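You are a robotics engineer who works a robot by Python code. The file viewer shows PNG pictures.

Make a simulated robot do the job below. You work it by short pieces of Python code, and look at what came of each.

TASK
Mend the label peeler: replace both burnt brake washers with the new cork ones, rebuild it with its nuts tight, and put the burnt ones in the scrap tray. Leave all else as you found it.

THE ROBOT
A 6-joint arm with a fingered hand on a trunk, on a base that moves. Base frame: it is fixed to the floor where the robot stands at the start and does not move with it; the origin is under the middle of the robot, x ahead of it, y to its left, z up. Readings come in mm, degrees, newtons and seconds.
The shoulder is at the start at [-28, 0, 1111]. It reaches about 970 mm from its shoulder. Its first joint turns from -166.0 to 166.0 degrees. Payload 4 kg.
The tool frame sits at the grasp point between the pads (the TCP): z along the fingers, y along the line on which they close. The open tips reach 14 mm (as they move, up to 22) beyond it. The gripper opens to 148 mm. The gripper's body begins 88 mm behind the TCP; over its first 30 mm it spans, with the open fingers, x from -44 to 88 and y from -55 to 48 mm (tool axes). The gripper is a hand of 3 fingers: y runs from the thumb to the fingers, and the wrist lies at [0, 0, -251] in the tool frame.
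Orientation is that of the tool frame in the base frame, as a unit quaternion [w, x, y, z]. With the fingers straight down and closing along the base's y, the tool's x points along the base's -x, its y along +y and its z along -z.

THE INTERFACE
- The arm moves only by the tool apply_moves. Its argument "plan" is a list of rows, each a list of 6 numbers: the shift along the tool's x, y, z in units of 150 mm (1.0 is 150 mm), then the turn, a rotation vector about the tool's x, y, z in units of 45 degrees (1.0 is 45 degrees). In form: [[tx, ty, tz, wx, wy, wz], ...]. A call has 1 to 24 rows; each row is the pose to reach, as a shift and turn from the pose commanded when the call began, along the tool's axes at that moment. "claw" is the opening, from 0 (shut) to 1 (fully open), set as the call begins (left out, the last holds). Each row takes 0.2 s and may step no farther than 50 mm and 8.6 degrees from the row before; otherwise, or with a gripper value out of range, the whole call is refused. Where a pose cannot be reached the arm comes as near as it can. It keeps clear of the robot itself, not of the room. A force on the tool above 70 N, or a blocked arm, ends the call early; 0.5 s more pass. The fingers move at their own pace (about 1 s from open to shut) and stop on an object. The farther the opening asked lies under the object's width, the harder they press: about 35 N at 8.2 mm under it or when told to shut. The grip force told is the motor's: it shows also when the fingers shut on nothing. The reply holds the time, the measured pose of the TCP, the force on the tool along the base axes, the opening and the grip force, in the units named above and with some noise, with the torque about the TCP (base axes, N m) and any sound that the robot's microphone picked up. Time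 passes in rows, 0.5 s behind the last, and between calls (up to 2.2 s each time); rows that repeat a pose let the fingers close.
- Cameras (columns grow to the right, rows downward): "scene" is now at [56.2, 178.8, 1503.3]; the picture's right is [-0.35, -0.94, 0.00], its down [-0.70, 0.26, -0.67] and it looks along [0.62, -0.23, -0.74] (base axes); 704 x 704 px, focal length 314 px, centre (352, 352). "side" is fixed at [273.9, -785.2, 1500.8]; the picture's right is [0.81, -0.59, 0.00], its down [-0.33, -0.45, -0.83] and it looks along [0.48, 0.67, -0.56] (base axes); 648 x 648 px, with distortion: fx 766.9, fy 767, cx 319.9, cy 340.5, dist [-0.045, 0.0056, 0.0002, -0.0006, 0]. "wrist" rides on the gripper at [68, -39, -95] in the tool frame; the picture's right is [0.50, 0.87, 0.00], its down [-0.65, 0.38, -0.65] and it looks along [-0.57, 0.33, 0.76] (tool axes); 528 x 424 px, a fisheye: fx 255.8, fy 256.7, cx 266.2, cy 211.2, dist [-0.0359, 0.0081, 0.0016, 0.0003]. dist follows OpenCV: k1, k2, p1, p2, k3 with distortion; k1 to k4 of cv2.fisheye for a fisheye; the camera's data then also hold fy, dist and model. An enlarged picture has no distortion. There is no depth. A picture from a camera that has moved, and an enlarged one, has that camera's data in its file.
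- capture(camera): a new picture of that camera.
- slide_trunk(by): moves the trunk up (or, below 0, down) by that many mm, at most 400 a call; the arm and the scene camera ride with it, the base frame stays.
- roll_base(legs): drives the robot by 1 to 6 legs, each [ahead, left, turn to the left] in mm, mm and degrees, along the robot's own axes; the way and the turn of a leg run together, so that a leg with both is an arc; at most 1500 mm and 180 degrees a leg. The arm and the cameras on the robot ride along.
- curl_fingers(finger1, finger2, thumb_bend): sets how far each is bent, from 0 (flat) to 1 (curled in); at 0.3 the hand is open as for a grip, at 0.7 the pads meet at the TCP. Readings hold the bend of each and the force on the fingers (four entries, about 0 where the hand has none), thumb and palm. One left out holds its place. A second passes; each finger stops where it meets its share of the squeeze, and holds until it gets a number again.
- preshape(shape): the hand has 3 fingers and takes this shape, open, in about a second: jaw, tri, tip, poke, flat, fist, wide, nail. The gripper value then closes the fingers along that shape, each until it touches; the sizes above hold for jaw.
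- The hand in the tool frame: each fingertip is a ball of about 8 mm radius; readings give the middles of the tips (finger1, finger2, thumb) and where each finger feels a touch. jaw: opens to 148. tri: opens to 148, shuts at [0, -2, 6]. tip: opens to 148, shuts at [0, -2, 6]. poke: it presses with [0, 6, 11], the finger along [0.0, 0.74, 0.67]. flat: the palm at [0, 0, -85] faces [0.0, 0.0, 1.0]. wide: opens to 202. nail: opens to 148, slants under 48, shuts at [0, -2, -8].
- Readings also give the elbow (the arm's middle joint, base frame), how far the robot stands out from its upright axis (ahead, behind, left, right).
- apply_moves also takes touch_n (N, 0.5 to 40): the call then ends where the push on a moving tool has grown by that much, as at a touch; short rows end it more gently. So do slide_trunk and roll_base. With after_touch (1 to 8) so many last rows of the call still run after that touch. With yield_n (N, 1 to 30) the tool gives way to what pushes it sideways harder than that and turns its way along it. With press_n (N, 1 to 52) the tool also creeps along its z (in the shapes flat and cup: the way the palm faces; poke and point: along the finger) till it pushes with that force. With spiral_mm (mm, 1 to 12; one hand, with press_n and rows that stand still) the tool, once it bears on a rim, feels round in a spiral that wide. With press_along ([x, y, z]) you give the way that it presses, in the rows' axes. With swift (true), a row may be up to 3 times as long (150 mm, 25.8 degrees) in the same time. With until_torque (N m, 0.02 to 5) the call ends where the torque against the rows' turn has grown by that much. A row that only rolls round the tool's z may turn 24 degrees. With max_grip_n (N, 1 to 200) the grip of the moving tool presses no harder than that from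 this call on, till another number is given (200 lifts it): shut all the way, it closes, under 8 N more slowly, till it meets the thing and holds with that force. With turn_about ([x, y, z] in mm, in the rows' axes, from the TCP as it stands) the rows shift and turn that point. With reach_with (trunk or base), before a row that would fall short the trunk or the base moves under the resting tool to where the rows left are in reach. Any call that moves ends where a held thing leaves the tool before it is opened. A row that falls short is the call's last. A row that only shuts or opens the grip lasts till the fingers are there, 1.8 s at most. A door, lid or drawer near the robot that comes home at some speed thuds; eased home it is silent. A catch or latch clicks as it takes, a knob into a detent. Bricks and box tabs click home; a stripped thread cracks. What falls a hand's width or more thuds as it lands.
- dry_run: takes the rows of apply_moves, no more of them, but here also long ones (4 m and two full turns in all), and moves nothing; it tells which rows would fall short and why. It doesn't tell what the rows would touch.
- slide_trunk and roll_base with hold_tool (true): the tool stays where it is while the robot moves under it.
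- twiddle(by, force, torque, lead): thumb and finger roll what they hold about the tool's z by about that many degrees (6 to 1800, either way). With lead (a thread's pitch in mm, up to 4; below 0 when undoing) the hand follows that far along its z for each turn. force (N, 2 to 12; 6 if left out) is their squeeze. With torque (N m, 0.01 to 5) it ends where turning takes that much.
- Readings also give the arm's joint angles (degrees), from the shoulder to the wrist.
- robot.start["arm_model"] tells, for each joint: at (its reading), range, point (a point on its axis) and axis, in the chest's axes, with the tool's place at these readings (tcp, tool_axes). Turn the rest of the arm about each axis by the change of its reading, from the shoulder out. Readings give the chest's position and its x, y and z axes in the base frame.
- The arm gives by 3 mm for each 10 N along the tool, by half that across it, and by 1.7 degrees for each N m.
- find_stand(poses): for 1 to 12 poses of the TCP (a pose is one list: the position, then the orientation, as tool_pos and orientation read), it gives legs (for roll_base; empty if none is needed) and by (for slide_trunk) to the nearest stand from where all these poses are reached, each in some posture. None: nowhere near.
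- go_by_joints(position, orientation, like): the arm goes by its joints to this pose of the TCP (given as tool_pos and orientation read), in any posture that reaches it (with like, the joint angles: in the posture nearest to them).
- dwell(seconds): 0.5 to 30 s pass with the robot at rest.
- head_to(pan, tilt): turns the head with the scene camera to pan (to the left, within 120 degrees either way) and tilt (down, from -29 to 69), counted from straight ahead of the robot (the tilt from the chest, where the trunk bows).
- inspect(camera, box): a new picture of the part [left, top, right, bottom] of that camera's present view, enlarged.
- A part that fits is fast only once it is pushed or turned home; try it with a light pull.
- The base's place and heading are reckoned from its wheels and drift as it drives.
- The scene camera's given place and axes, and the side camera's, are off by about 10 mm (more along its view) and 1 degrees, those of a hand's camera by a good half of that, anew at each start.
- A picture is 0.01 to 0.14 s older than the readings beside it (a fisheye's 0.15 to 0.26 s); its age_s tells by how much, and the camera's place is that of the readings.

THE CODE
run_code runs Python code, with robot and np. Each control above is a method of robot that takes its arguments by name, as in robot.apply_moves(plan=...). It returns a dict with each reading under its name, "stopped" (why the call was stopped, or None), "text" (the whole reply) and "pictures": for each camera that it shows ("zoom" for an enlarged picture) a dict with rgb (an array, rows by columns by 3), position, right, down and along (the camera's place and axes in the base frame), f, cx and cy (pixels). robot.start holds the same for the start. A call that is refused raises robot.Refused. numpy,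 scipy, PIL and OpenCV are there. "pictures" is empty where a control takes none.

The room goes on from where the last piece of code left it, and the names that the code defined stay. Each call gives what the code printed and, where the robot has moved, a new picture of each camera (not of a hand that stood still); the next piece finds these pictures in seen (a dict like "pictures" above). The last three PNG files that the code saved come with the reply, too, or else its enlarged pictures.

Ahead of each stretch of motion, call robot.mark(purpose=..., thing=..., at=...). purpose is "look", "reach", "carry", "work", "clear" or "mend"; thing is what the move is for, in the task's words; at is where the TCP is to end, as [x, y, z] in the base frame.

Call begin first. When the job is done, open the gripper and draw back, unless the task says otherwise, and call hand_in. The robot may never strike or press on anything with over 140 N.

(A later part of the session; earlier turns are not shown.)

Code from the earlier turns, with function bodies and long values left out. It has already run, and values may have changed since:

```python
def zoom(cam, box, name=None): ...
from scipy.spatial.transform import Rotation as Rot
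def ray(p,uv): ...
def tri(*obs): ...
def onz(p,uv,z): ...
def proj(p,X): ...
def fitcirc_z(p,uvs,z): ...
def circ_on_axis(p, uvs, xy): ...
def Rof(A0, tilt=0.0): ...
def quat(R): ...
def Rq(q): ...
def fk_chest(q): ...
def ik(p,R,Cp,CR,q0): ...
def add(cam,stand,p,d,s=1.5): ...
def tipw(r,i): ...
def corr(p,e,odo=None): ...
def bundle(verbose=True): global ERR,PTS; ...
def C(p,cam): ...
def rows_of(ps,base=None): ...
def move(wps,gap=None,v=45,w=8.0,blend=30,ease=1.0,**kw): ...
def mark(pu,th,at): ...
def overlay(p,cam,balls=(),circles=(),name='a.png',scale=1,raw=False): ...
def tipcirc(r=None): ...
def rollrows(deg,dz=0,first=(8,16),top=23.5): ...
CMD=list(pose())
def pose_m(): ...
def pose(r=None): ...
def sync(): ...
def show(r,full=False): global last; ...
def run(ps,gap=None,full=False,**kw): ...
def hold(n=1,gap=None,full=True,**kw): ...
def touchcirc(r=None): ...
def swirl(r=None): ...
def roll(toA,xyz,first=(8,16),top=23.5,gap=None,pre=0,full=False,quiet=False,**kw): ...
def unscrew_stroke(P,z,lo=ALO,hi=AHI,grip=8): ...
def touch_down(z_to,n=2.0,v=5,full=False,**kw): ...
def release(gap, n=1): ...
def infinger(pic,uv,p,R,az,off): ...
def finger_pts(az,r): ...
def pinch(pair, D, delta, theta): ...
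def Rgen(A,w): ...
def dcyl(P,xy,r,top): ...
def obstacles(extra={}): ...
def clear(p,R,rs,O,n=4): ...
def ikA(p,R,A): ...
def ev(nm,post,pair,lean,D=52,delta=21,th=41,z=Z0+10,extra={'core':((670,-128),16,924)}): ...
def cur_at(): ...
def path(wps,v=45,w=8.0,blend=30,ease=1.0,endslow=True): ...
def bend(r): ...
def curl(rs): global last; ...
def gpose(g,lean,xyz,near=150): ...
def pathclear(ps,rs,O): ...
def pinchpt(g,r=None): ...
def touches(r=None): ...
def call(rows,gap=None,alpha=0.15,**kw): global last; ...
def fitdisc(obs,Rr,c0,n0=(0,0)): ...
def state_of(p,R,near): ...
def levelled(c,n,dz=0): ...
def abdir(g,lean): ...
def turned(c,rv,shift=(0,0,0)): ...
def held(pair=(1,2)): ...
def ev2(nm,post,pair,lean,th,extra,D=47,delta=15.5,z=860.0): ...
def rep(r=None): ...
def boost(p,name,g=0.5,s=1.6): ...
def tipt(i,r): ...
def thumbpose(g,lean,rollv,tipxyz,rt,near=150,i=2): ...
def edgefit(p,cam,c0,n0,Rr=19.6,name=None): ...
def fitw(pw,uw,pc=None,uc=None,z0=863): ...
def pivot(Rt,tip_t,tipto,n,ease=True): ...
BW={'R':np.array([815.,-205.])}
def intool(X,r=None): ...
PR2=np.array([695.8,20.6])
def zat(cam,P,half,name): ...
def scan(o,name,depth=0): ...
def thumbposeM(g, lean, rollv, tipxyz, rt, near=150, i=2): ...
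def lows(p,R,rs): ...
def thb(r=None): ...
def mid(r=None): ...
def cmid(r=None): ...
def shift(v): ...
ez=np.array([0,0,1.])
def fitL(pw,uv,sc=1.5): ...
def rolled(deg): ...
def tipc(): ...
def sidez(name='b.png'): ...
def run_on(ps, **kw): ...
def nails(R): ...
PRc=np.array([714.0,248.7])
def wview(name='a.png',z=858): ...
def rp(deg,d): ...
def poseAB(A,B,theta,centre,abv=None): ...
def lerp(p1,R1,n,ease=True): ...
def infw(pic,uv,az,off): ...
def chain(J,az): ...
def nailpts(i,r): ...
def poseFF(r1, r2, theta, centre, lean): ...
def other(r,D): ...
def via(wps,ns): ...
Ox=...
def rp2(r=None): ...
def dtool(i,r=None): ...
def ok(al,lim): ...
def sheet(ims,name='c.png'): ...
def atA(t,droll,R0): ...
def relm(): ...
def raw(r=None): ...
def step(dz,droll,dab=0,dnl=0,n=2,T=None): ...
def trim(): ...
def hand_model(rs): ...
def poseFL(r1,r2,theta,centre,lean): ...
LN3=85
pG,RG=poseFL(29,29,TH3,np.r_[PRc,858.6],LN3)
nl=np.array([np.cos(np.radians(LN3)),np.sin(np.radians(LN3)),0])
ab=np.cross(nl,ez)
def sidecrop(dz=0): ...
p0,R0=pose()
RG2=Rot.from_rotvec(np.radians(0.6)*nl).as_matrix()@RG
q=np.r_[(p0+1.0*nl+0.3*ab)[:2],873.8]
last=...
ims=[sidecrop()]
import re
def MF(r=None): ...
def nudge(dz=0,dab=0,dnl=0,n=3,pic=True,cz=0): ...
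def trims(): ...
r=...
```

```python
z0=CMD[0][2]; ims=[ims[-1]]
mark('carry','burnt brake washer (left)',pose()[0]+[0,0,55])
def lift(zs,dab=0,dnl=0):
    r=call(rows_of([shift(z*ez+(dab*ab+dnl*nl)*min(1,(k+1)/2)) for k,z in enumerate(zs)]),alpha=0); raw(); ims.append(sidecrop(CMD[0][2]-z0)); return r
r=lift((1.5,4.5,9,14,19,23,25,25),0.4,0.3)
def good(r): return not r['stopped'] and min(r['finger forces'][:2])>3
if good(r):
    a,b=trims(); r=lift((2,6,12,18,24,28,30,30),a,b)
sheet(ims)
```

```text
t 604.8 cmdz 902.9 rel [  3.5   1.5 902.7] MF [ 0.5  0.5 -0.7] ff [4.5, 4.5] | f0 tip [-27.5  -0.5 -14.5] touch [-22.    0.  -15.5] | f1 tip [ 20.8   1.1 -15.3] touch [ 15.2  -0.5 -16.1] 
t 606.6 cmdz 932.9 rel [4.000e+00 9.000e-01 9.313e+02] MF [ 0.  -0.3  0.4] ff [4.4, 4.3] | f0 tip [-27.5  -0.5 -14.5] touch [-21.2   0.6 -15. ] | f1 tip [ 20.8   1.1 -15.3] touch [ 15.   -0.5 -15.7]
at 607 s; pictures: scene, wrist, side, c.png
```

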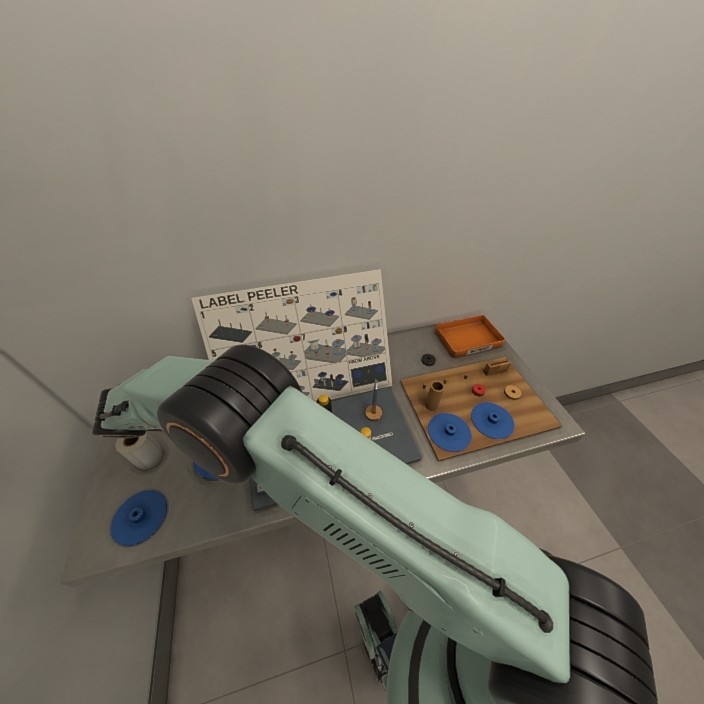

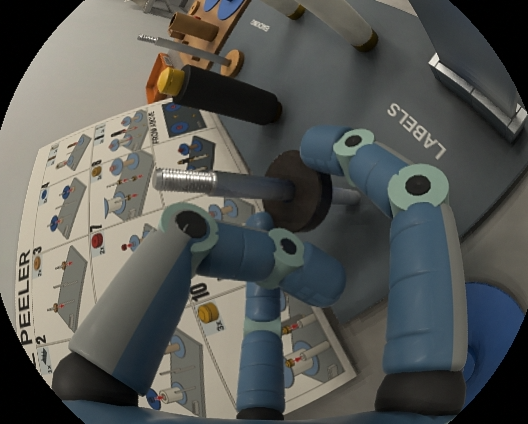

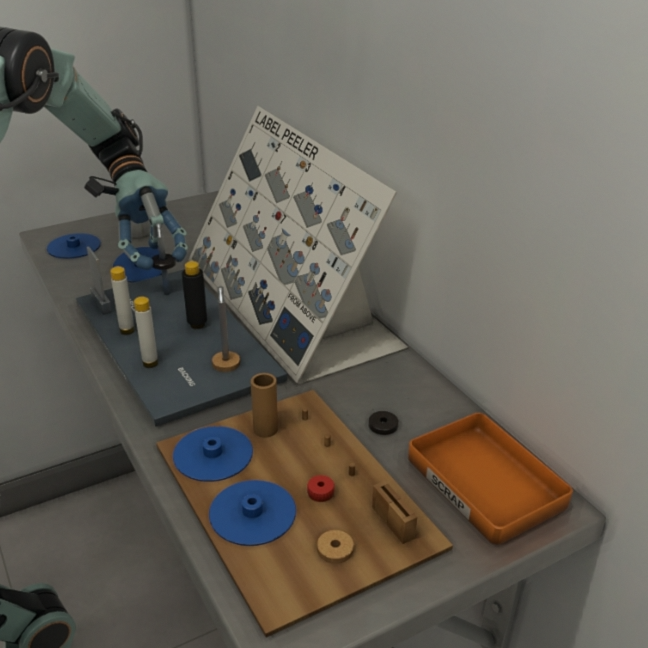

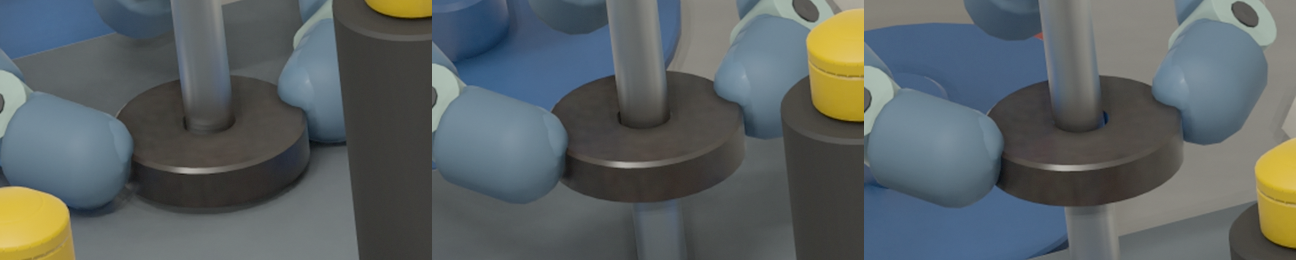

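```python
mark('carry','burnt brake washer (left)',pose()[0]+[0,0,58])
r=lift((2,6,12,19,26,33,40,47,53,57,58),-0.6,0)
sheet(ims[1:])
sc=robot.capture(camera='scene')['pictures']['scene']
print('front edge',[onz(C(sc,'scene'),uv,834.5).round(0).tolist() for uv in ((65,581),(150,561),(250,536))])
cT=np.array([2.9,15.2,6.0])
p0,R0=pose(); cT=R0.T@(np.array([-3.2,0.2,-15.4])@np.array([ab,nl,ez])); print(cT,p0+R0@cT)
for xy,ln in (((640,372),100),((635,375),95),((640,372),108)):
    R=Rot.from_rotvec(np.radians(ln-LN3)*ez).as_matrix()@R0; p=np.r_[xy,842.5]-R@cT
    print(xy,ln,clear(p,R,[34,34,None],Ox,4),ikA(p,R,state_of(p,R,180)[1]))
```

```text
t 609.3 cmdz 990.9 rel [2.600e+00 5.000e-01 9.895e+02] MF [ 0.7  0.6 -0.2] ff [4.3, 4.2] | f0 tip [-27.5  -0.5 -14.5] touch [-22.1   1.2 -15. ] | f1 tip [ 20.4   0.2 -16.3] touch [ 14.9   0.1 -16.1] 
front edge [[589.0, 652.0, 834.0], [568.0, 516.0, 834.0], [543.0, 341.0, 834.0]]
[ 3.03855907 13.59467514  7.30698067] [713.59141925 250.27459825 975.5       ]
(640, 372) 100 [(-10.3, 'f1', 'lf'), (14.4, 'f1', 'lf2'), (20.9, 'palm', 'uf'), (27.2, 'f1', 'hub')] ([-57.0, 69.0, 59.0, -42.0, 101.0, -28.0], np.float64(0.0))
(635, 375) 95 [(-8.1, 'f1', 'lf'), (16.4, 'f1', 'lf2'), (20.2, 'palm', 'uf'), (26.6, 'palm', 'ufh')] ([-56.0, 71.0, 54.0, -39.0, 105.0, -27.0], np.float64(0.0))
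(640, 372) 108 [(-5.3, 'f1', 'lf'), (19.4, 'f1', 'lf2'), (21.7, 'palm', 'uf'), (31.8, 'f1', 'hub')] ([-59.0, 66.0, 67.0, -46.0, 96.0, -28.0], np.float64(0.0))
at 609 s; pictures: scene, wrist, side, c.png
```

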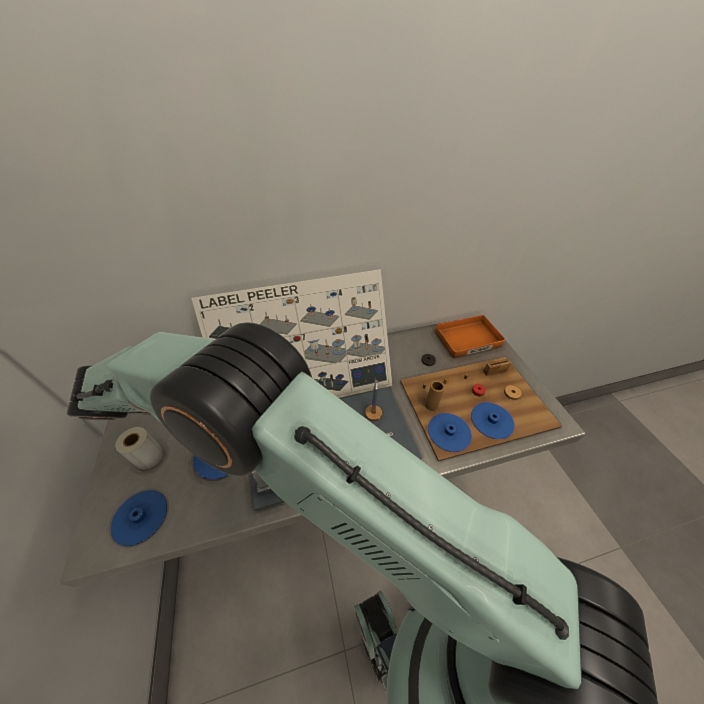

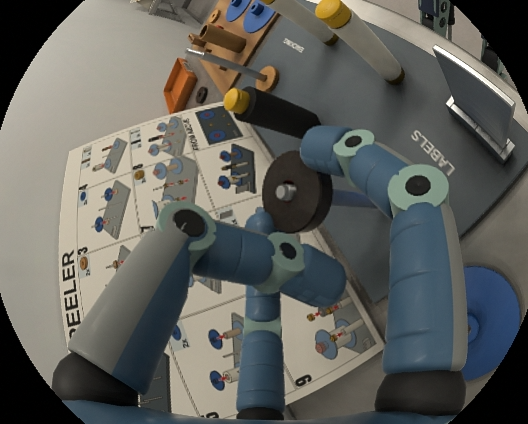

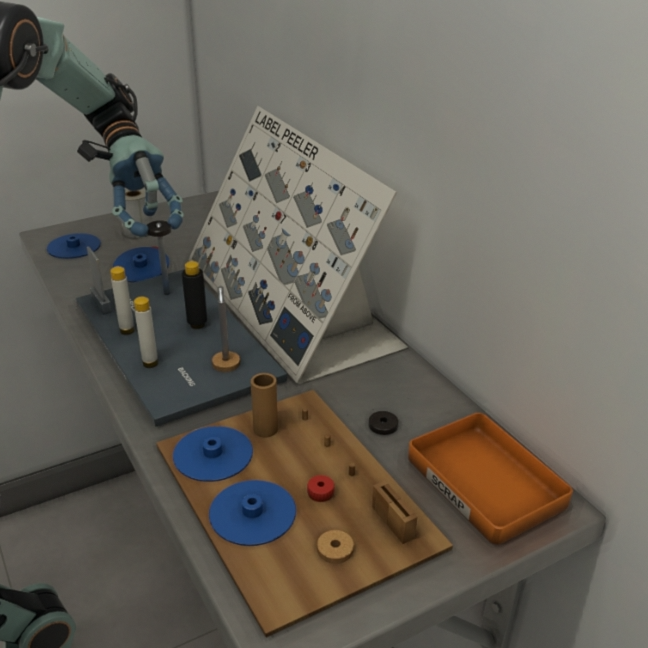

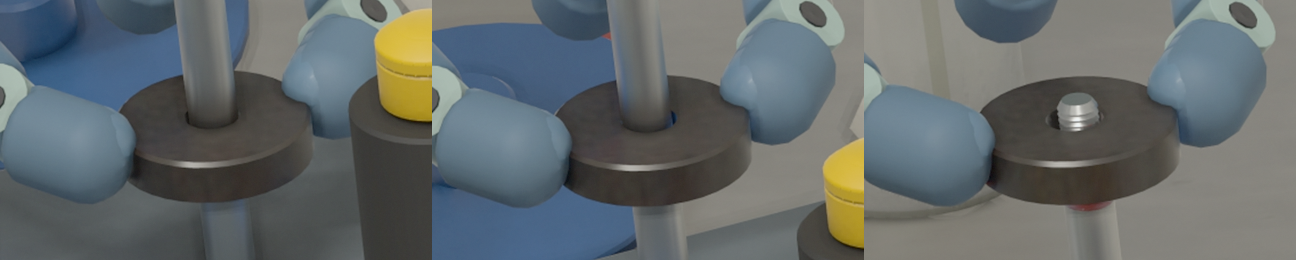

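```python
Ox['base']=lambda P: np.hypot(np.maximum(P[:,1]-319,0),np.maximum(P[:,2]-851,0))
BL=np.array([612.,380.]); ln=97
R1=Rot.from_rotvec(np.radians(ln-LN3)*ez).as_matrix()@R0; p1=np.r_[BL,842.5]-R1@cT
print(clear(p1,R1,[34,34,None],Ox,3),ikA(p1,R1,180))
_,A0,t0=cur_at(); s1=state_of(p1,R1,A0)
wps=[(p0+[0,0,34],A0,t0),(np.r_[p1[:2]+[8,-10],p0[2]+22],s1[1],s1[2]),(p1+[0,0,45],s1[1],s1[2]),(p1+[0,0,9],s1[1],s1[2])]
ps=path(wps,v=24,w=4,blend=[14,45,15],ease=2.0)
Oy={k:v for k,v in Ox.items() if k!='base'}
print(len(ps),pathclear(ps,[29,29,None],Oy)); print([(p+R@cT).round(0).tolist() for p,R in ps[:8]])
assert pathclear(ps,[29,29,None],Oy)[0]>5 and clear(p1,R1,[34,34,None],Ox,1)[0][0]>5
mark('carry','burnt brake washer (left)',p1)
r=run(ps,alpha=0); raw()
if good(r):
    r=run([(p1+[0,0,z],R1) for z in (6.5,4.5,3,1.5,0,-1.5,-3)],touch_n=2,alpha=0); raw()
zat('side',[*BL,842],45,'c.png')
```

```text
[(16.4, 'f1', 'lf'), (20.5, 'palm', 'uf'), (33.0, 'palm', 'ufh')] ([-58.0, 69.0, 59.0, -38.0, 103.0, -25.0], np.float64(0.0))
17 (7.9, 'f0', 'L', 0)
[[714.0, 250.0, 980.0], [714.0, 250.0, 993.0], [706.0, 260.0, 1008.0], [693.0, 277.0, 1007.0], [679.0, 295.0, 1005.0], [665.0, 312.0, 1003.0], [652.0, 330.0, 1002.0], [638.0, 347.0, 998.0]]
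t 612.9 stop None pos [615.0, 379.7, 865.5] cmd [615.2 380.2 866.9] F [-0.1, 0.2, 0.1] T [0.01, 0.04, -0.04] gap 41.3 ff [4.2, 4.2, 0.0, 0.0] j7 -24.6
t 612.9 cmdz 866.9 rel [-110.   121.9  865.5] MF [-0.1  0.2  0.1] ff [4.2, 4.2] | f0 tip [-26.8  -6.2 -14.5] touch [-21.5  -3.5 -16. ] | f1 tip [ 19.9   4.5 -16.3] touch [ 14.7   2.2 -16.3] 
t 614.6 stop stopped in row 6: the force on the tool changed by as much as was asked; the commanded pose now lies on the row's line, as far along as the tool got pos [614.7, 381.0, 857.9] cmd [615.2 380.2 857.9] F [0.6, 0.1, 1.6] T [-0.02, 0.01, 0.0] gap 41.4 ff [4.4, 4.8, 0.1, 0.1] j7 -24.4
t 614.6 cmdz 857.9 rel [-110.5  123.1  857.9] MF [0.6 0.2 1.6] ff [4.4, 4.8] | f0 tip [-27.8  -6.1 -13.5] touch [-21.8  -4.  -15.7] | f1 tip [ 19.7   5.4 -14.1] touch [ 16.    3.4 -16.3] stopped in row 6: the force on the tool changed by as much as was asked; the commanded pose now lies on the row's line, as far along as the tool got
at 615 s; pictures: scene, wrist, side, c.png
```

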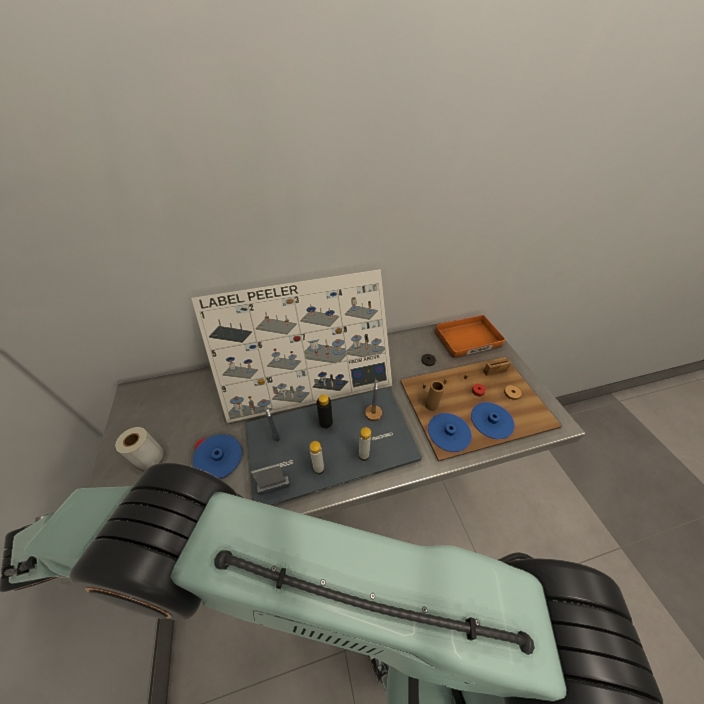

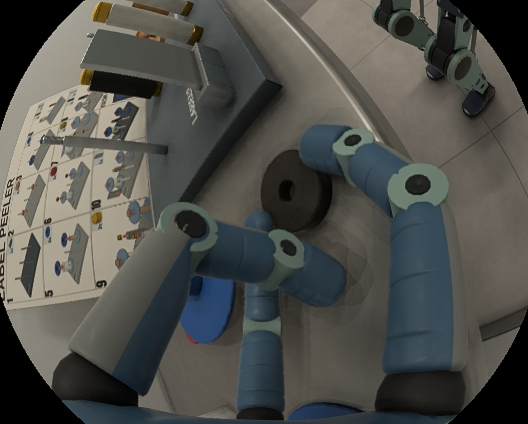

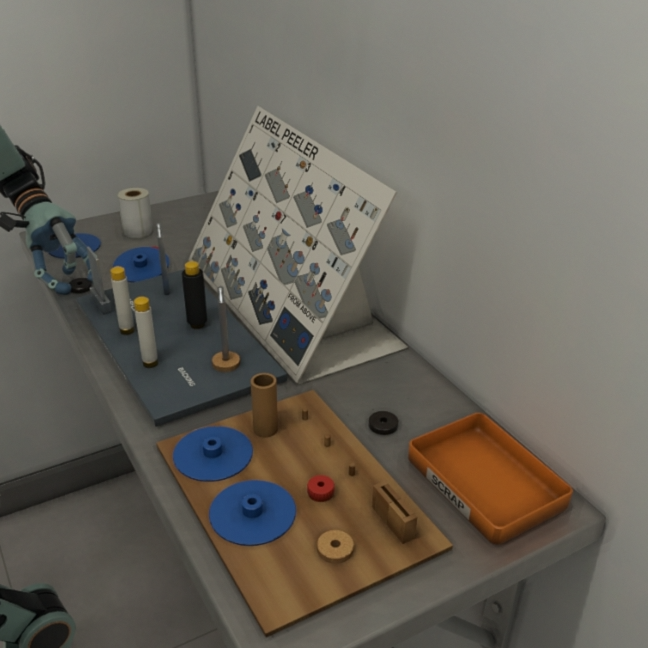

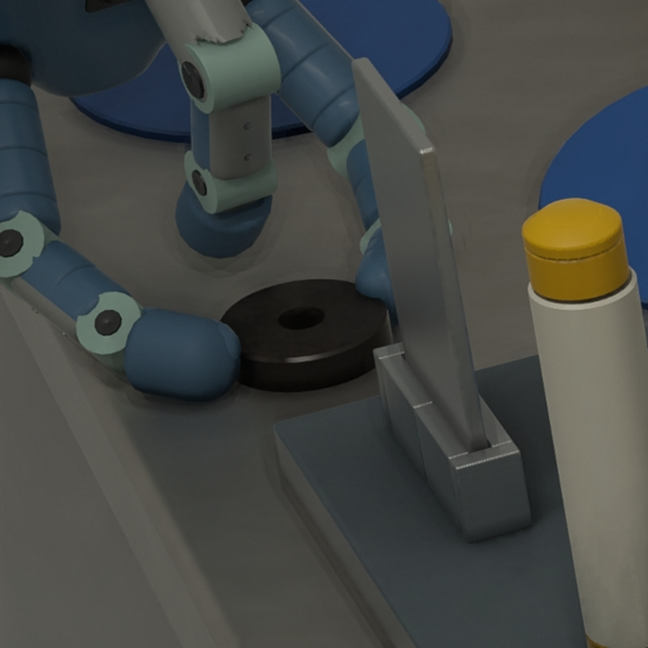

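```python
BW['L']=BL.copy(); print(BW)
p0,A0,t0=cur_at(); print(A0,t0)
mark('clear','burnt brake washer (left)',[600,345,1020])
last=curl([33,33,None])
wps=[(p0+[0,4,45],A0,t0*0.9),(np.array([600,350,1025.]),185,t0*0.15)]
ps=path(wps,v=40,w=8,blend=25,ease=1.2)
print(len(ps),pathclear(ps,[33,33,None],Ox))
assert pathclear(ps,[33,33,None],Oy)[0]>8
r=run_on(ps)
print(clear(*pose(),[82,82,82],Oy,2))
W2=np.array([626.8,-340.9])
mark('reach','new cork washer',[*W2,885])
last=robot.preshape(shape='nail'); show(last,True)
ps=path([(np.array([590,100,1035.]),182,[0,0]),(np.array([615,-250,1010.]),180,[0,0]),(np.r_[W2,930],180,[0,0]),(np.r_[W2,885],180,[0,0])],v=46,blend=[80,70,25],ease=1.2)
Oz=obstacles({'L':(PRc,5,980),'R':(PR2,5,980),'core':((670,-128.4),17,924),'slot':((703,-345),15,875)})
print(len(ps),pathclear(ps,[70,70,70],Oz))
r=run(ps,gap=50,full=True,max_grip_n=5)
zw=zat('wrist',[*W2,851],70,'a.png')
overlay(zw,'wrist',balls=[(tipw(last,i),8) for i in range(3)],circles=[([*W2,851],20),([*W2,851],6)],name='a.png',scale=1.5)
```

```text
{'R': array([ 807. , -202.6]), 'L': array([612., 380.])}
187.35342911900716 [60.99736902  0.73035892]
t 615.8 stop None pos [614.4, 379.8, 859.2] cmd [615.2 380.2 857.9] F [-1.0, -0.9, 5.3] T [0.03, -0.14, -0.03] gap 42.1 ff [0.0, 4.8, 0.0, 0.0] j7 -24.3
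  bend [0.57, 0.58, 1.0] tips [[29.0, 12.7, 7.7], [-26.7, 15.6, 4.3], [0.7, 27.7, -38.7]] touch [None, [-30.3, 23.6, 10.2], None] q [-58.5, 68.5, 0.0, 59.6, -38.2, 103.0, -24.3]
  r [31.7 30.9 27.7]
9 (19.0, 'f1', 'lf', 0)
t 618.1 stop None pos [597.2, 350.6, 1026.5] cmd [ 599.6  350.1 1025.2] F [0.0, 0.8, -0.4] T [0.02, -0.01, -0.01] gap 39.4 ff [0.0, 0.1, 0.1, 0.0] j7 -38.3
[(74.8, 'f2', 'plate'), (94.4, 'f2', 'W1')]
t 619.0 stop None pos [597.2, 350.6, 1026.3] cmd [ 599.6  350.1 1025.2] F [-0.7, 0.3, -0.1] T [0.0, 0.0, -0.02] gap 140.7 ff [0.1, 0.1, 0.0, 0.0] j7 -38.3
  bend [0.31, 0.3, 0.32] tips [[69.6, 41.3, 5.6], [-70.2, 41.4, 5.9], [0.3, -78.5, 6.9]] touch None q [-49.1, 17.5, 0.0, 102.0, -14.6, 62.5, -38.3]
19 (17.5, 'f1', 'slot', 18)
t 623.3 stop None pos [627.4, -341.3, 886.8] cmd [ 626.9 -341.   885.3] F [0.5, 0.5, 0.0] T [-0.01, 0.0, -0.01] gap 50.4 ff [0.0, 0.0, 0.0, 0.1] j7 -142.9
  bend [0.6, 0.6, 0.49] tips [[28.5, 15.9, -6.6], [-28.9, 17.0, -6.9], [0.1, -32.9, -6.9]] touch None q [46.2, 34.5, 0.0, 98.5, 8.9, 41.4, -142.9]
at 623 s; pictures: scene, wrist, side, a.png
```

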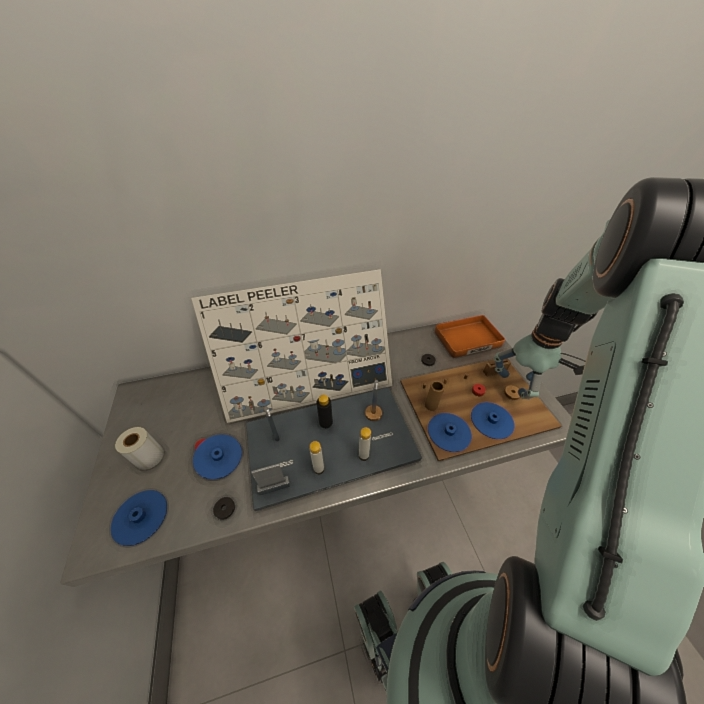

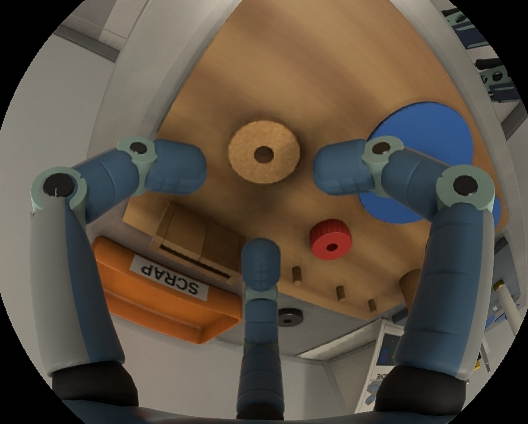

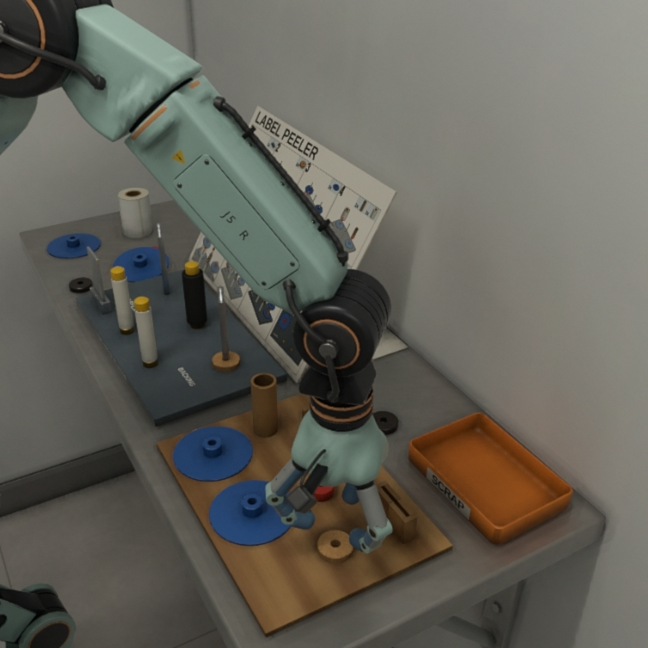

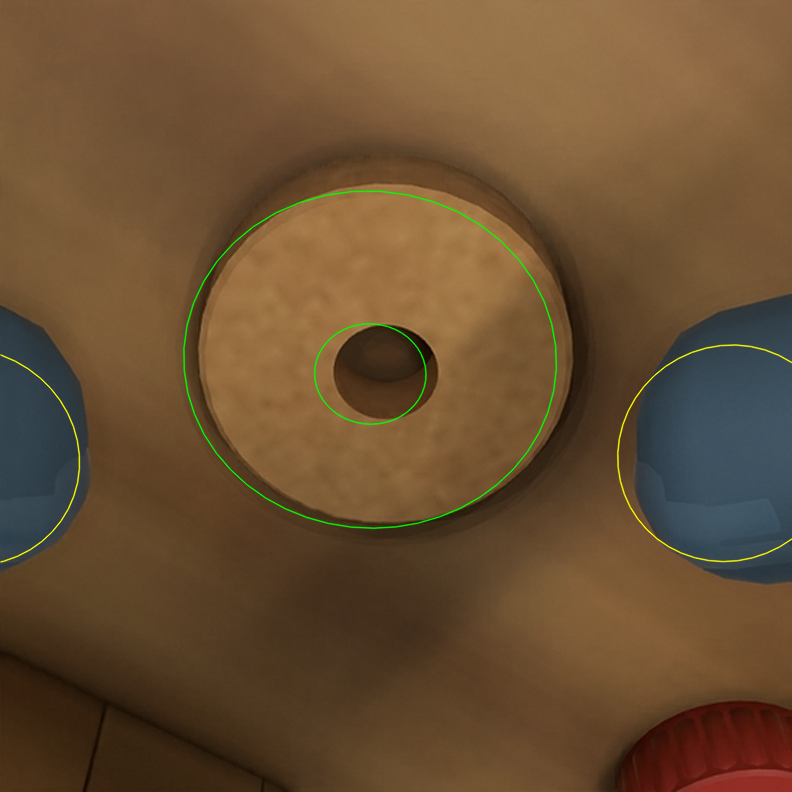

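```python
mark('reach','new cork washer',[*W2,843])
r=run(path([(np.r_[W2,848],180,[0,0])],v=14,ease=0.8),gap=42,full=True)
r=hold(3,press_n=3); print(touches())
assert abs(r['tool_pos'][2]-843.5)<4
r=hold(2,gap=0,max_grip_n=5,press_n=3); print(touches())
p0,_=pose()
mark('carry','new cork washer',[*PRc,1003])
r=run([(np.r_[p0[:2],p0[2]+z],Rof(180)) for z in (4,11,19,27)],full=True); print(touches(),touchcirc())
zw=zat('wrist',last['tool_pos'],70,'a.png')
```

```text
t 624.6 stop None pos [625.6, -342.4, 850.3] cmd [ 626.6 -341.1  848.3] F [0.3, -0.2, 0.0] T [-0.03, -0.01, 0.02] gap 44.2 ff [0.1, 0.1, 0.0, 0.1] j7 -143.7
  bend [0.64, 0.64, 0.5] tips [[23.4, 12.6, -9.0], [-22.9, 13.3, -8.9], [-0.2, -30.6, -8.0]] touch None q [45.9, 38.4, 0.0, 98.8, 9.7, 37.1, -143.7]
t 625.6 stop None pos [625.2, -343.2, 847.2] cmd [ 625.2 -343.2  847.2] F [0.0, 0.5, -0.4] T [0.01, 0.01, 0.0] gap 40.9 ff [0.1, 0.1, 0.0, 0.0] j7 -143.7
  bend [0.63, 0.63, 0.52] tips [[25.0, 13.9, -8.3], [-24.8, 14.0, -8.3], [-0.5, -29.1, -8.5]] touch None q [45.9, 38.7, 0.0, 98.8, 9.8, 36.8, -143.7]
([], [[600.2, -329.3, 855.4], [650.0, -329.1, 855.5], [625.7, -372.2, 855.9]])
t 627.1 stop None pos [625.7, -342.4, 846.4] cmd [ 625.7 -342.4  846.4] F [0.2, -0.3, 3.3] T [-0.02, -0.02, -0.02] gap 33.3 ff [3.5, 4.5, 4.3, 0.0] j7 -143.7
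  bend [0.66, 0.66, 0.54] tips [[21.3, 12.0, -7.9], [-20.7, 12.0, -8.1], [0.2, -24.5, -8.1]] touch [[17.2, 7.5, -4.2], [-17.9, 7.9, -2.8], [-2.0, -19.8, -3.2]] q [45.9, 38.7, 0.0, 98.7, 9.8, 36.8, -143.7]
([[608.5, -334.9, 850.5], [643.6, -334.4, 849.2], [627.7, -362.2, 849.7]], [[604.4, -330.4, 854.2], [646.4, -330.3, 854.5], [625.5, -366.9, 854.6]])
t 628.4 stop None pos [623.9, -342.1, 872.6] cmd [ 625.4 -342.4  873.3] F [0.7, -0.2, -0.4] T [0.06, -0.01, 0.01] gap 32.5 ff [2.4, 2.8, 2.9, 0.0] j7 -143.6
  bend [0.66, 0.66, 0.54] tips [[20.9, 10.6, -8.2], [-20.7, 12.0, -8.1], [0.2, -24.5, -8.1]] touch [[16.6, 7.9, -1.1], [-19.3, 5.7, -0.9], [-3.5, -20.3, -1.5]] q [46.4, 36.2, 0.0, 98.4, 9.5, 40.5, -143.6]
([[607.3, -334.2, 873.8], [643.2, -336.4, 873.4], [627.4, -362.4, 874.0]], [[603.0, -331.6, 880.9], [644.6, -330.1, 880.7], [623.8, -366.6, 880.6]]) (array([ 624.78, -343.01,  873.75]), np.float64(39.1))
at 628 s; pictures: scene, wrist, side, a.png
```

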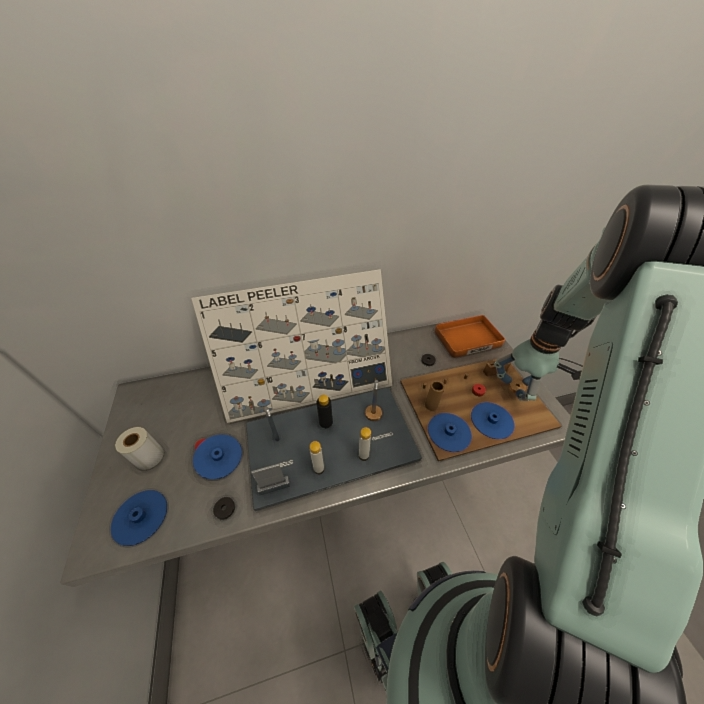

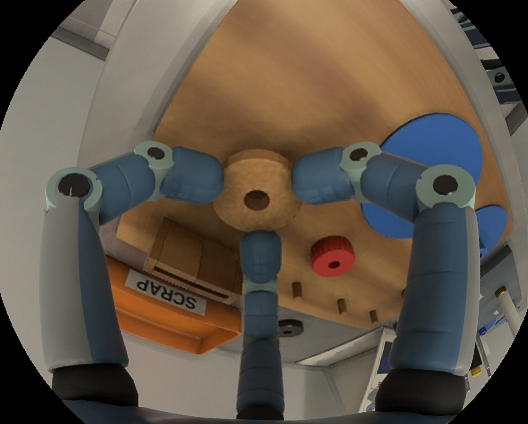

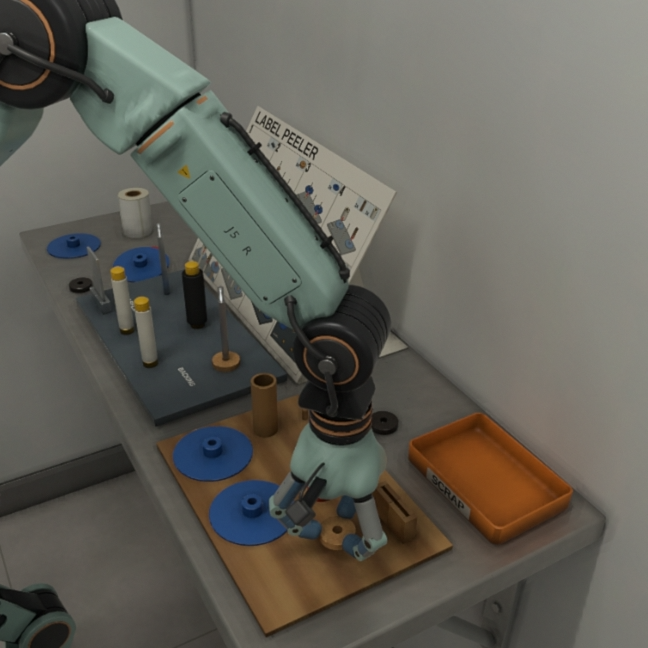

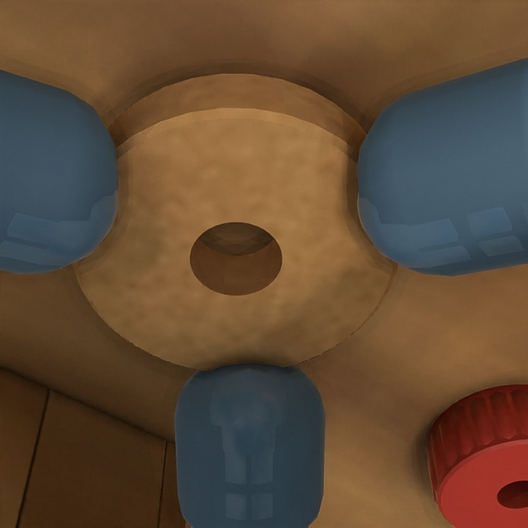

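```python
q=C(zw,'wrist'); p,R=pose_m()
outer=[(237,108),(180,115),(300,119),(130,140),(345,143),(78,275),(100,318),(140,350),(395,275),(375,313),(335,348)]
hole=[(190,258),(282,258),(236,222),(236,295)]
def fitz(q,uvs,zs):
    out=[]
    for z in zs:
        P=np.array([onz(q,uv,z)[:2] for uv in uvs]); A=np.c_[2*P,np.ones(len(P))]; s=np.linalg.lstsq(A,(P**2).sum(1),rcond=None)[0]
        out.append((z,(s[:2]-p[:2]).round(1).tolist(),round(2*np.sqrt(s[2]+s[:2]@s[:2]),2)))
    return out
print(p); print(fitz(q,outer,p[2]+np.array([-2,0,2,4,6,8]))); print(fitz(q,hole,p[2]+np.array([0,2,4,6])))
zoom('side',[305,505,375,565],'c.png')
```

```text
[ 623.9 -342.1  872.6]
[(np.float64(870.6), [4.9, 1.8], np.float64(42.85)), (np.float64(872.6), [3.5, 1.0], np.float64(41.92)), (np.float64(874.6), [2.1, 0.3], np.float64(40.98)), (np.float64(876.6), [0.7, -0.5], np.float64(40.05)), (np.float64(878.6), [-0.8, -1.2], np.float64(39.11)), (np.float64(880.6), [-2.2, -2.0], np.float64(38.18))]
[(np.float64(872.6), [3.9, 1.3], np.float64(11.76)), (np.float64(874.6), [2.5, 0.5], np.float64(11.5)), (np.float64(876.6), [1.0, -0.2], np.float64(11.24)), (np.float64(878.6), [-0.4, -1.0], np.float64(10.97))]
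at 628 s; pictures: c.png
```

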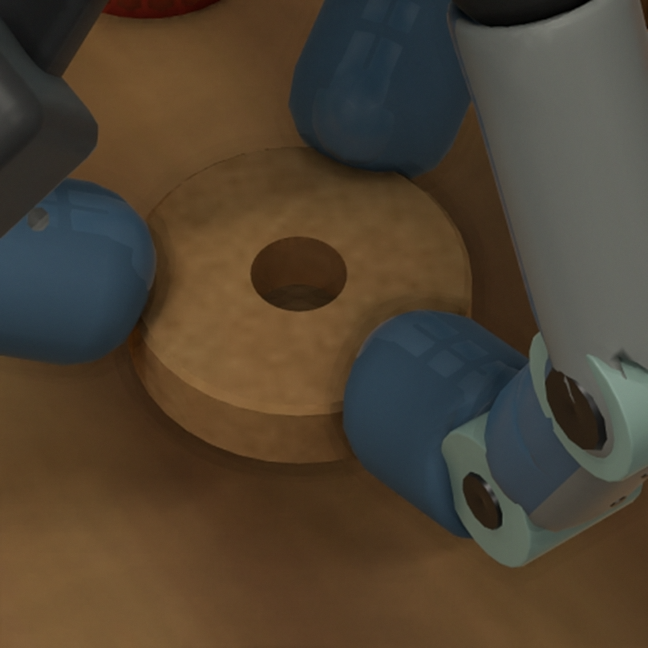

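```python
p0,_=pose(); PT=PRc+np.array([-0.3,0.5])
ps=path([(np.r_[p0[:2]+[0,15],1010],180,[0,0]),(np.array([690,150,1012.]),168,[0,0]),(np.r_[PT,1008],165,[0,0]),(np.r_[PT,992],165,[0,0])],v=42,blend=[70,50,14],ease=1.6)
print(len(ps),pathclear(ps[:-3],[28,28,28],Oz),[p.round(0).tolist() for p,R in ps[:9]])
mark('carry','new cork washer',[*PT,992])
r=run(ps,full=True); print(touchcirc())
zw=zat('wrist',last['tool_pos'],55,'a.png')
zat('side',[*PRc,985],28,'c.png')
```

```text
20 (16.6, 'f1', 'R', 11) [[625.0, -341.0, 883.0], [625.0, -338.0, 913.0], [626.0, -333.0, 953.0], [627.0, -316.0, 989.0], [632.0, -281.0, 1008.0], [637.0, -241.0, 1010.0], [643.0, -201.0, 1011.0], [648.0, -161.0, 1011.0], [653.0, -121.0, 1011.0]]
t 632.8 stop None pos [716.1, 248.4, 994.0] cmd [714.1 249.1 992.3] F [0.2, 0.3, 1.1] T [0.0, 0.03, 0.0] gap 32.4 ff [1.2, 3.0, 3.5, 0.0] j7 -46.9
  bend [0.67, 0.66, 0.54] tips [[20.9, 10.6, -8.2], [-20.6, 11.2, -7.9], [0.2, -24.5, -8.1]] touch [[17.1, 8.0, -0.8], [-20.0, 4.8, -1.0], [-3.8, -20.4, -0.5]] q [-26.0, 19.9, 0.0, 100.3, -4.2, 52.2, -46.9]
(array([716.73, 247.51, 994.74]), np.float64(39.9))
at 633 s; pictures: scene, wrist, side, a.png, c.png
```

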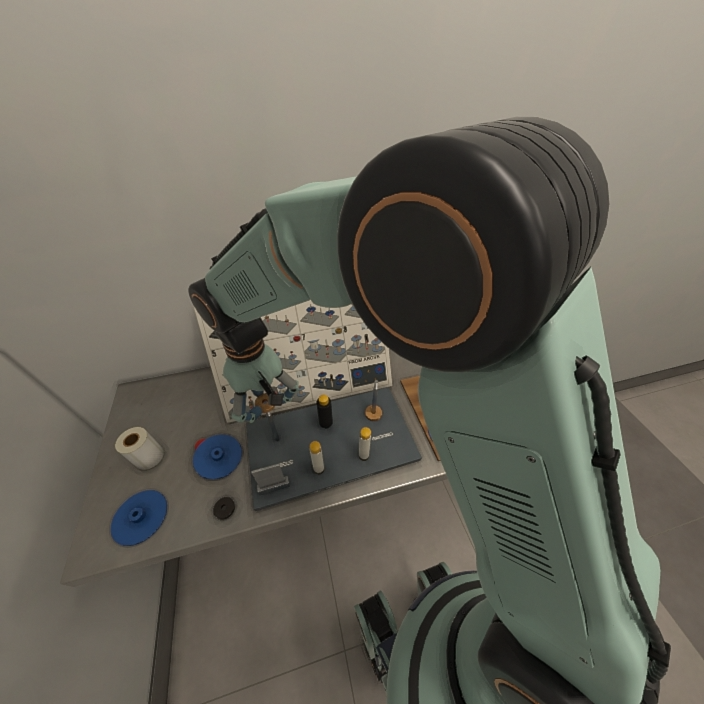

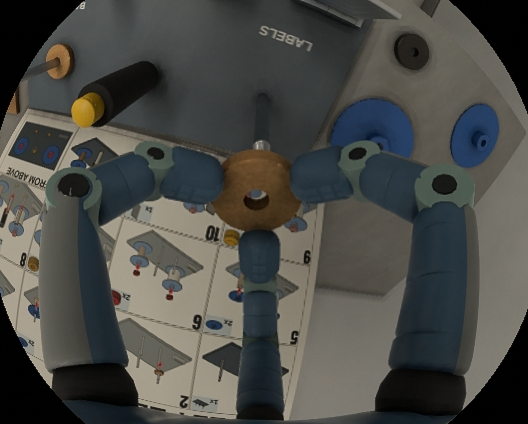

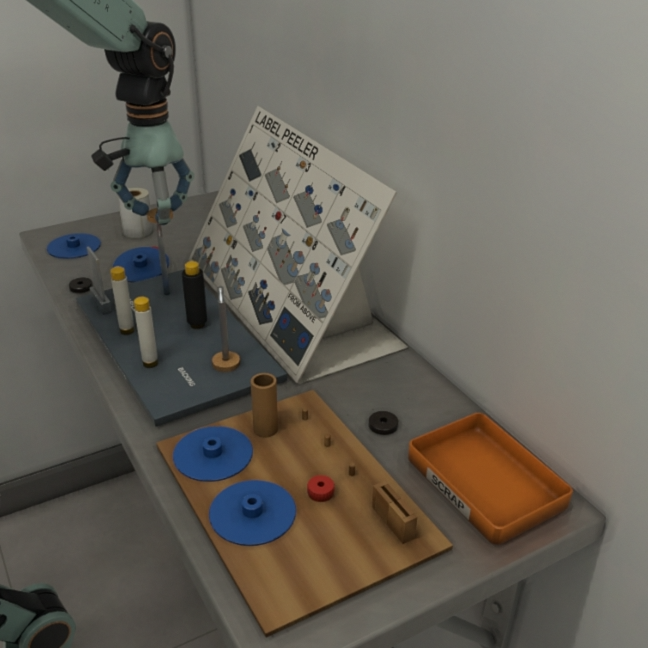

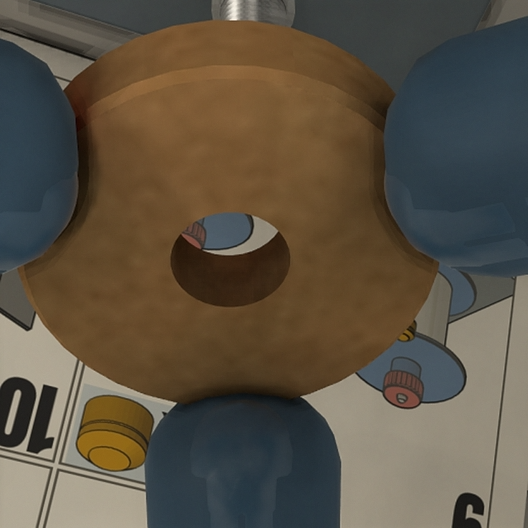

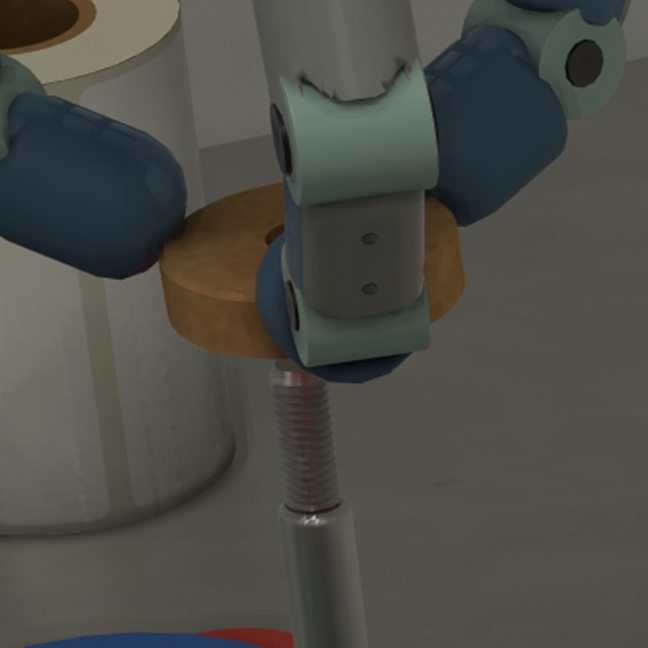

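```python
p0,_=pose(); xy=p0[:2]+[-2.5,1.5]
mark('carry','new cork washer',[*xy,899])
r=run([(np.r_[xy,z],Rof(165)) for z in (990,986.5,983,979,975,971)],touch_n=2.5,alpha=0,full=True); print(touchcirc())
zw=zat('wrist',last['tool_pos'],55,'a.png')
zat('side',[*PRc,972],28,'c.png')
```

```text
t 634.3 stop None pos [714.2, 251.2, 971.7] cmd [711.6 250.6 971. ] F [0.5, -0.1, -0.1] T [0.01, 0.0, -0.05] gap 32.7 ff [1.2, 3.1, 3.4, 0.0] j7 -46.4
  bend [0.67, 0.66, 0.54] tips [[20.9, 10.6, -8.2], [-20.6, 11.2, -7.9], [0.2, -24.5, -8.1]] touch [[17.5, 8.2, -1.4], [-20.2, 4.9, -0.8], [-4.3, -19.1, -1.5]] q [-26.2, 21.5, 0.0, 101.8, -4.3, 49.1, -46.4]
(array([715.11, 251.44, 972.92]), np.float64(39.8))
at 634 s; pictures: scene, wrist, side, a.png, c.png
```

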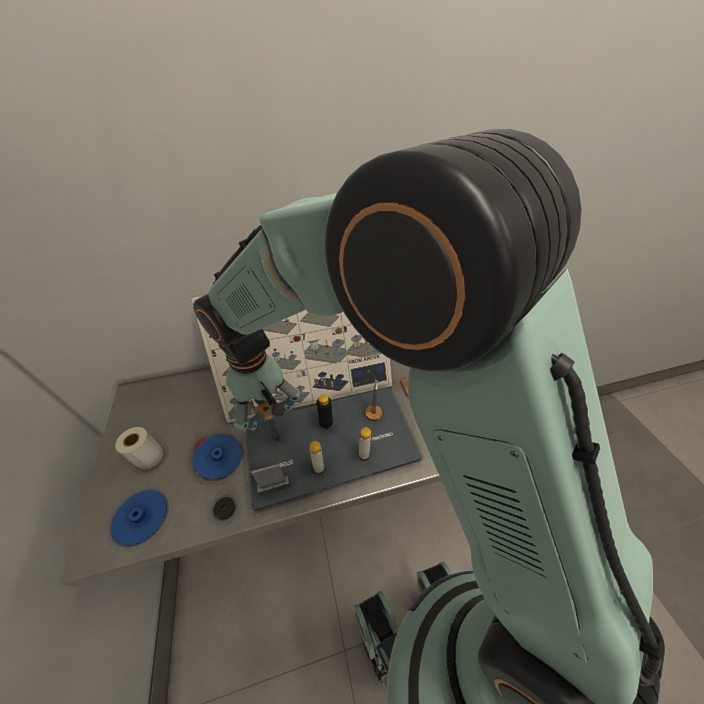

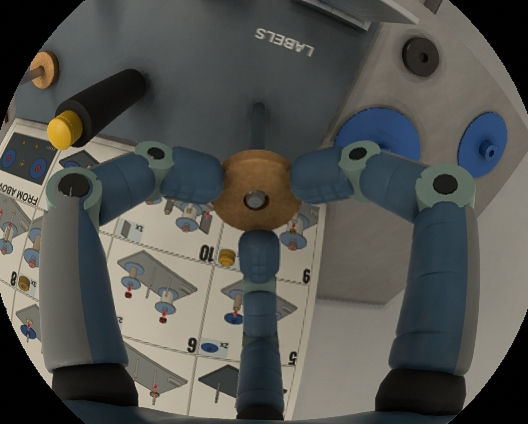

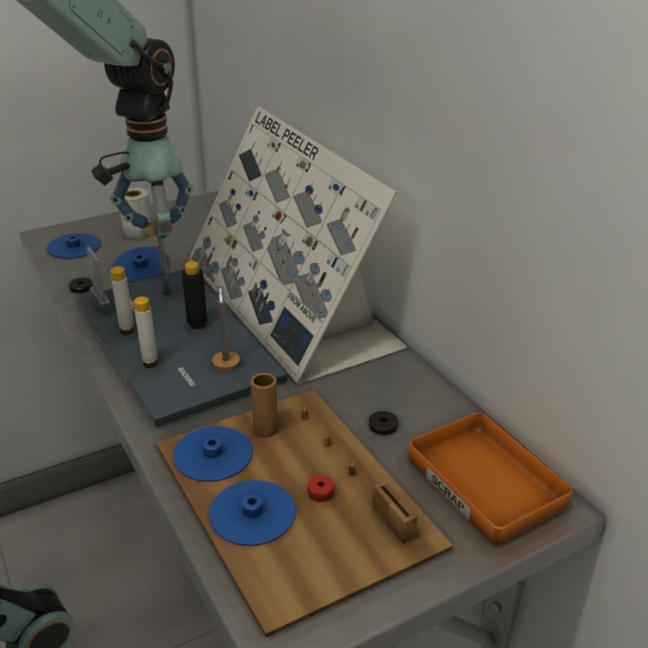

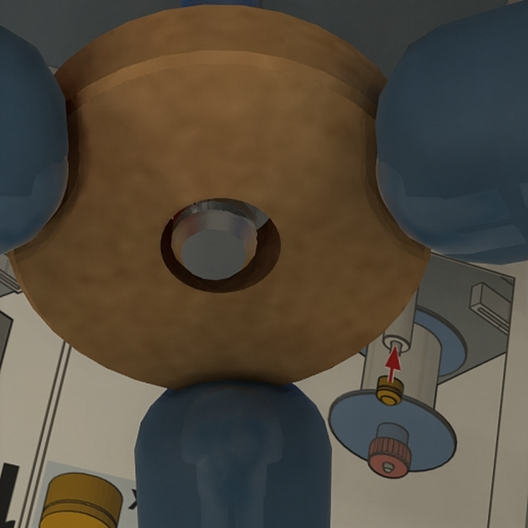

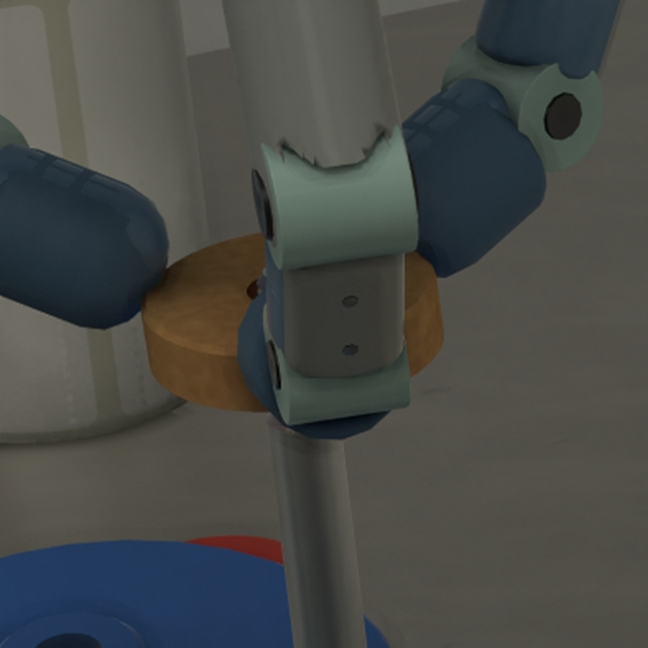

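```python
p0,_=pose(); xy=p0[:2]+[-0.6,-0.8]
zs=[968,964,960,956]+list(np.arange(951,900,-5.))+[899.5]
r=run([(np.r_[xy,z],Rof(165)) for z in zs],touch_n=3,alpha=0,full=True); print(touchcirc())
zoom('side',[112,200,220,338],'c.png')
```

```text
t 638.0 stop None pos [712.7, 248.8, 900.8] cmd [711.  249.8 899.5] F [-0.6, 0.7, 0.0] T [0.02, -0.01, -0.02] gap 32.6 ff [1.3, 3.3, 3.3, 0.0] j7 -46.1
  bend [0.66, 0.66, 0.54] tips [[20.9, 10.6, -8.2], [-20.6, 11.2, -7.9], [0.2, -24.5, -8.1]] touch [[15.6, 8.1, -1.5], [-19.0, 4.8, -1.1], [-3.9, -20.3, -0.9]] q [-25.5, 28.2, 0.0, 104.4, -5.0, 39.7, -46.1]
(array([713.24, 247.16, 901.94]), np.float64(38.2))
at 638 s; pictures: scene, wrist, side, c.png
```

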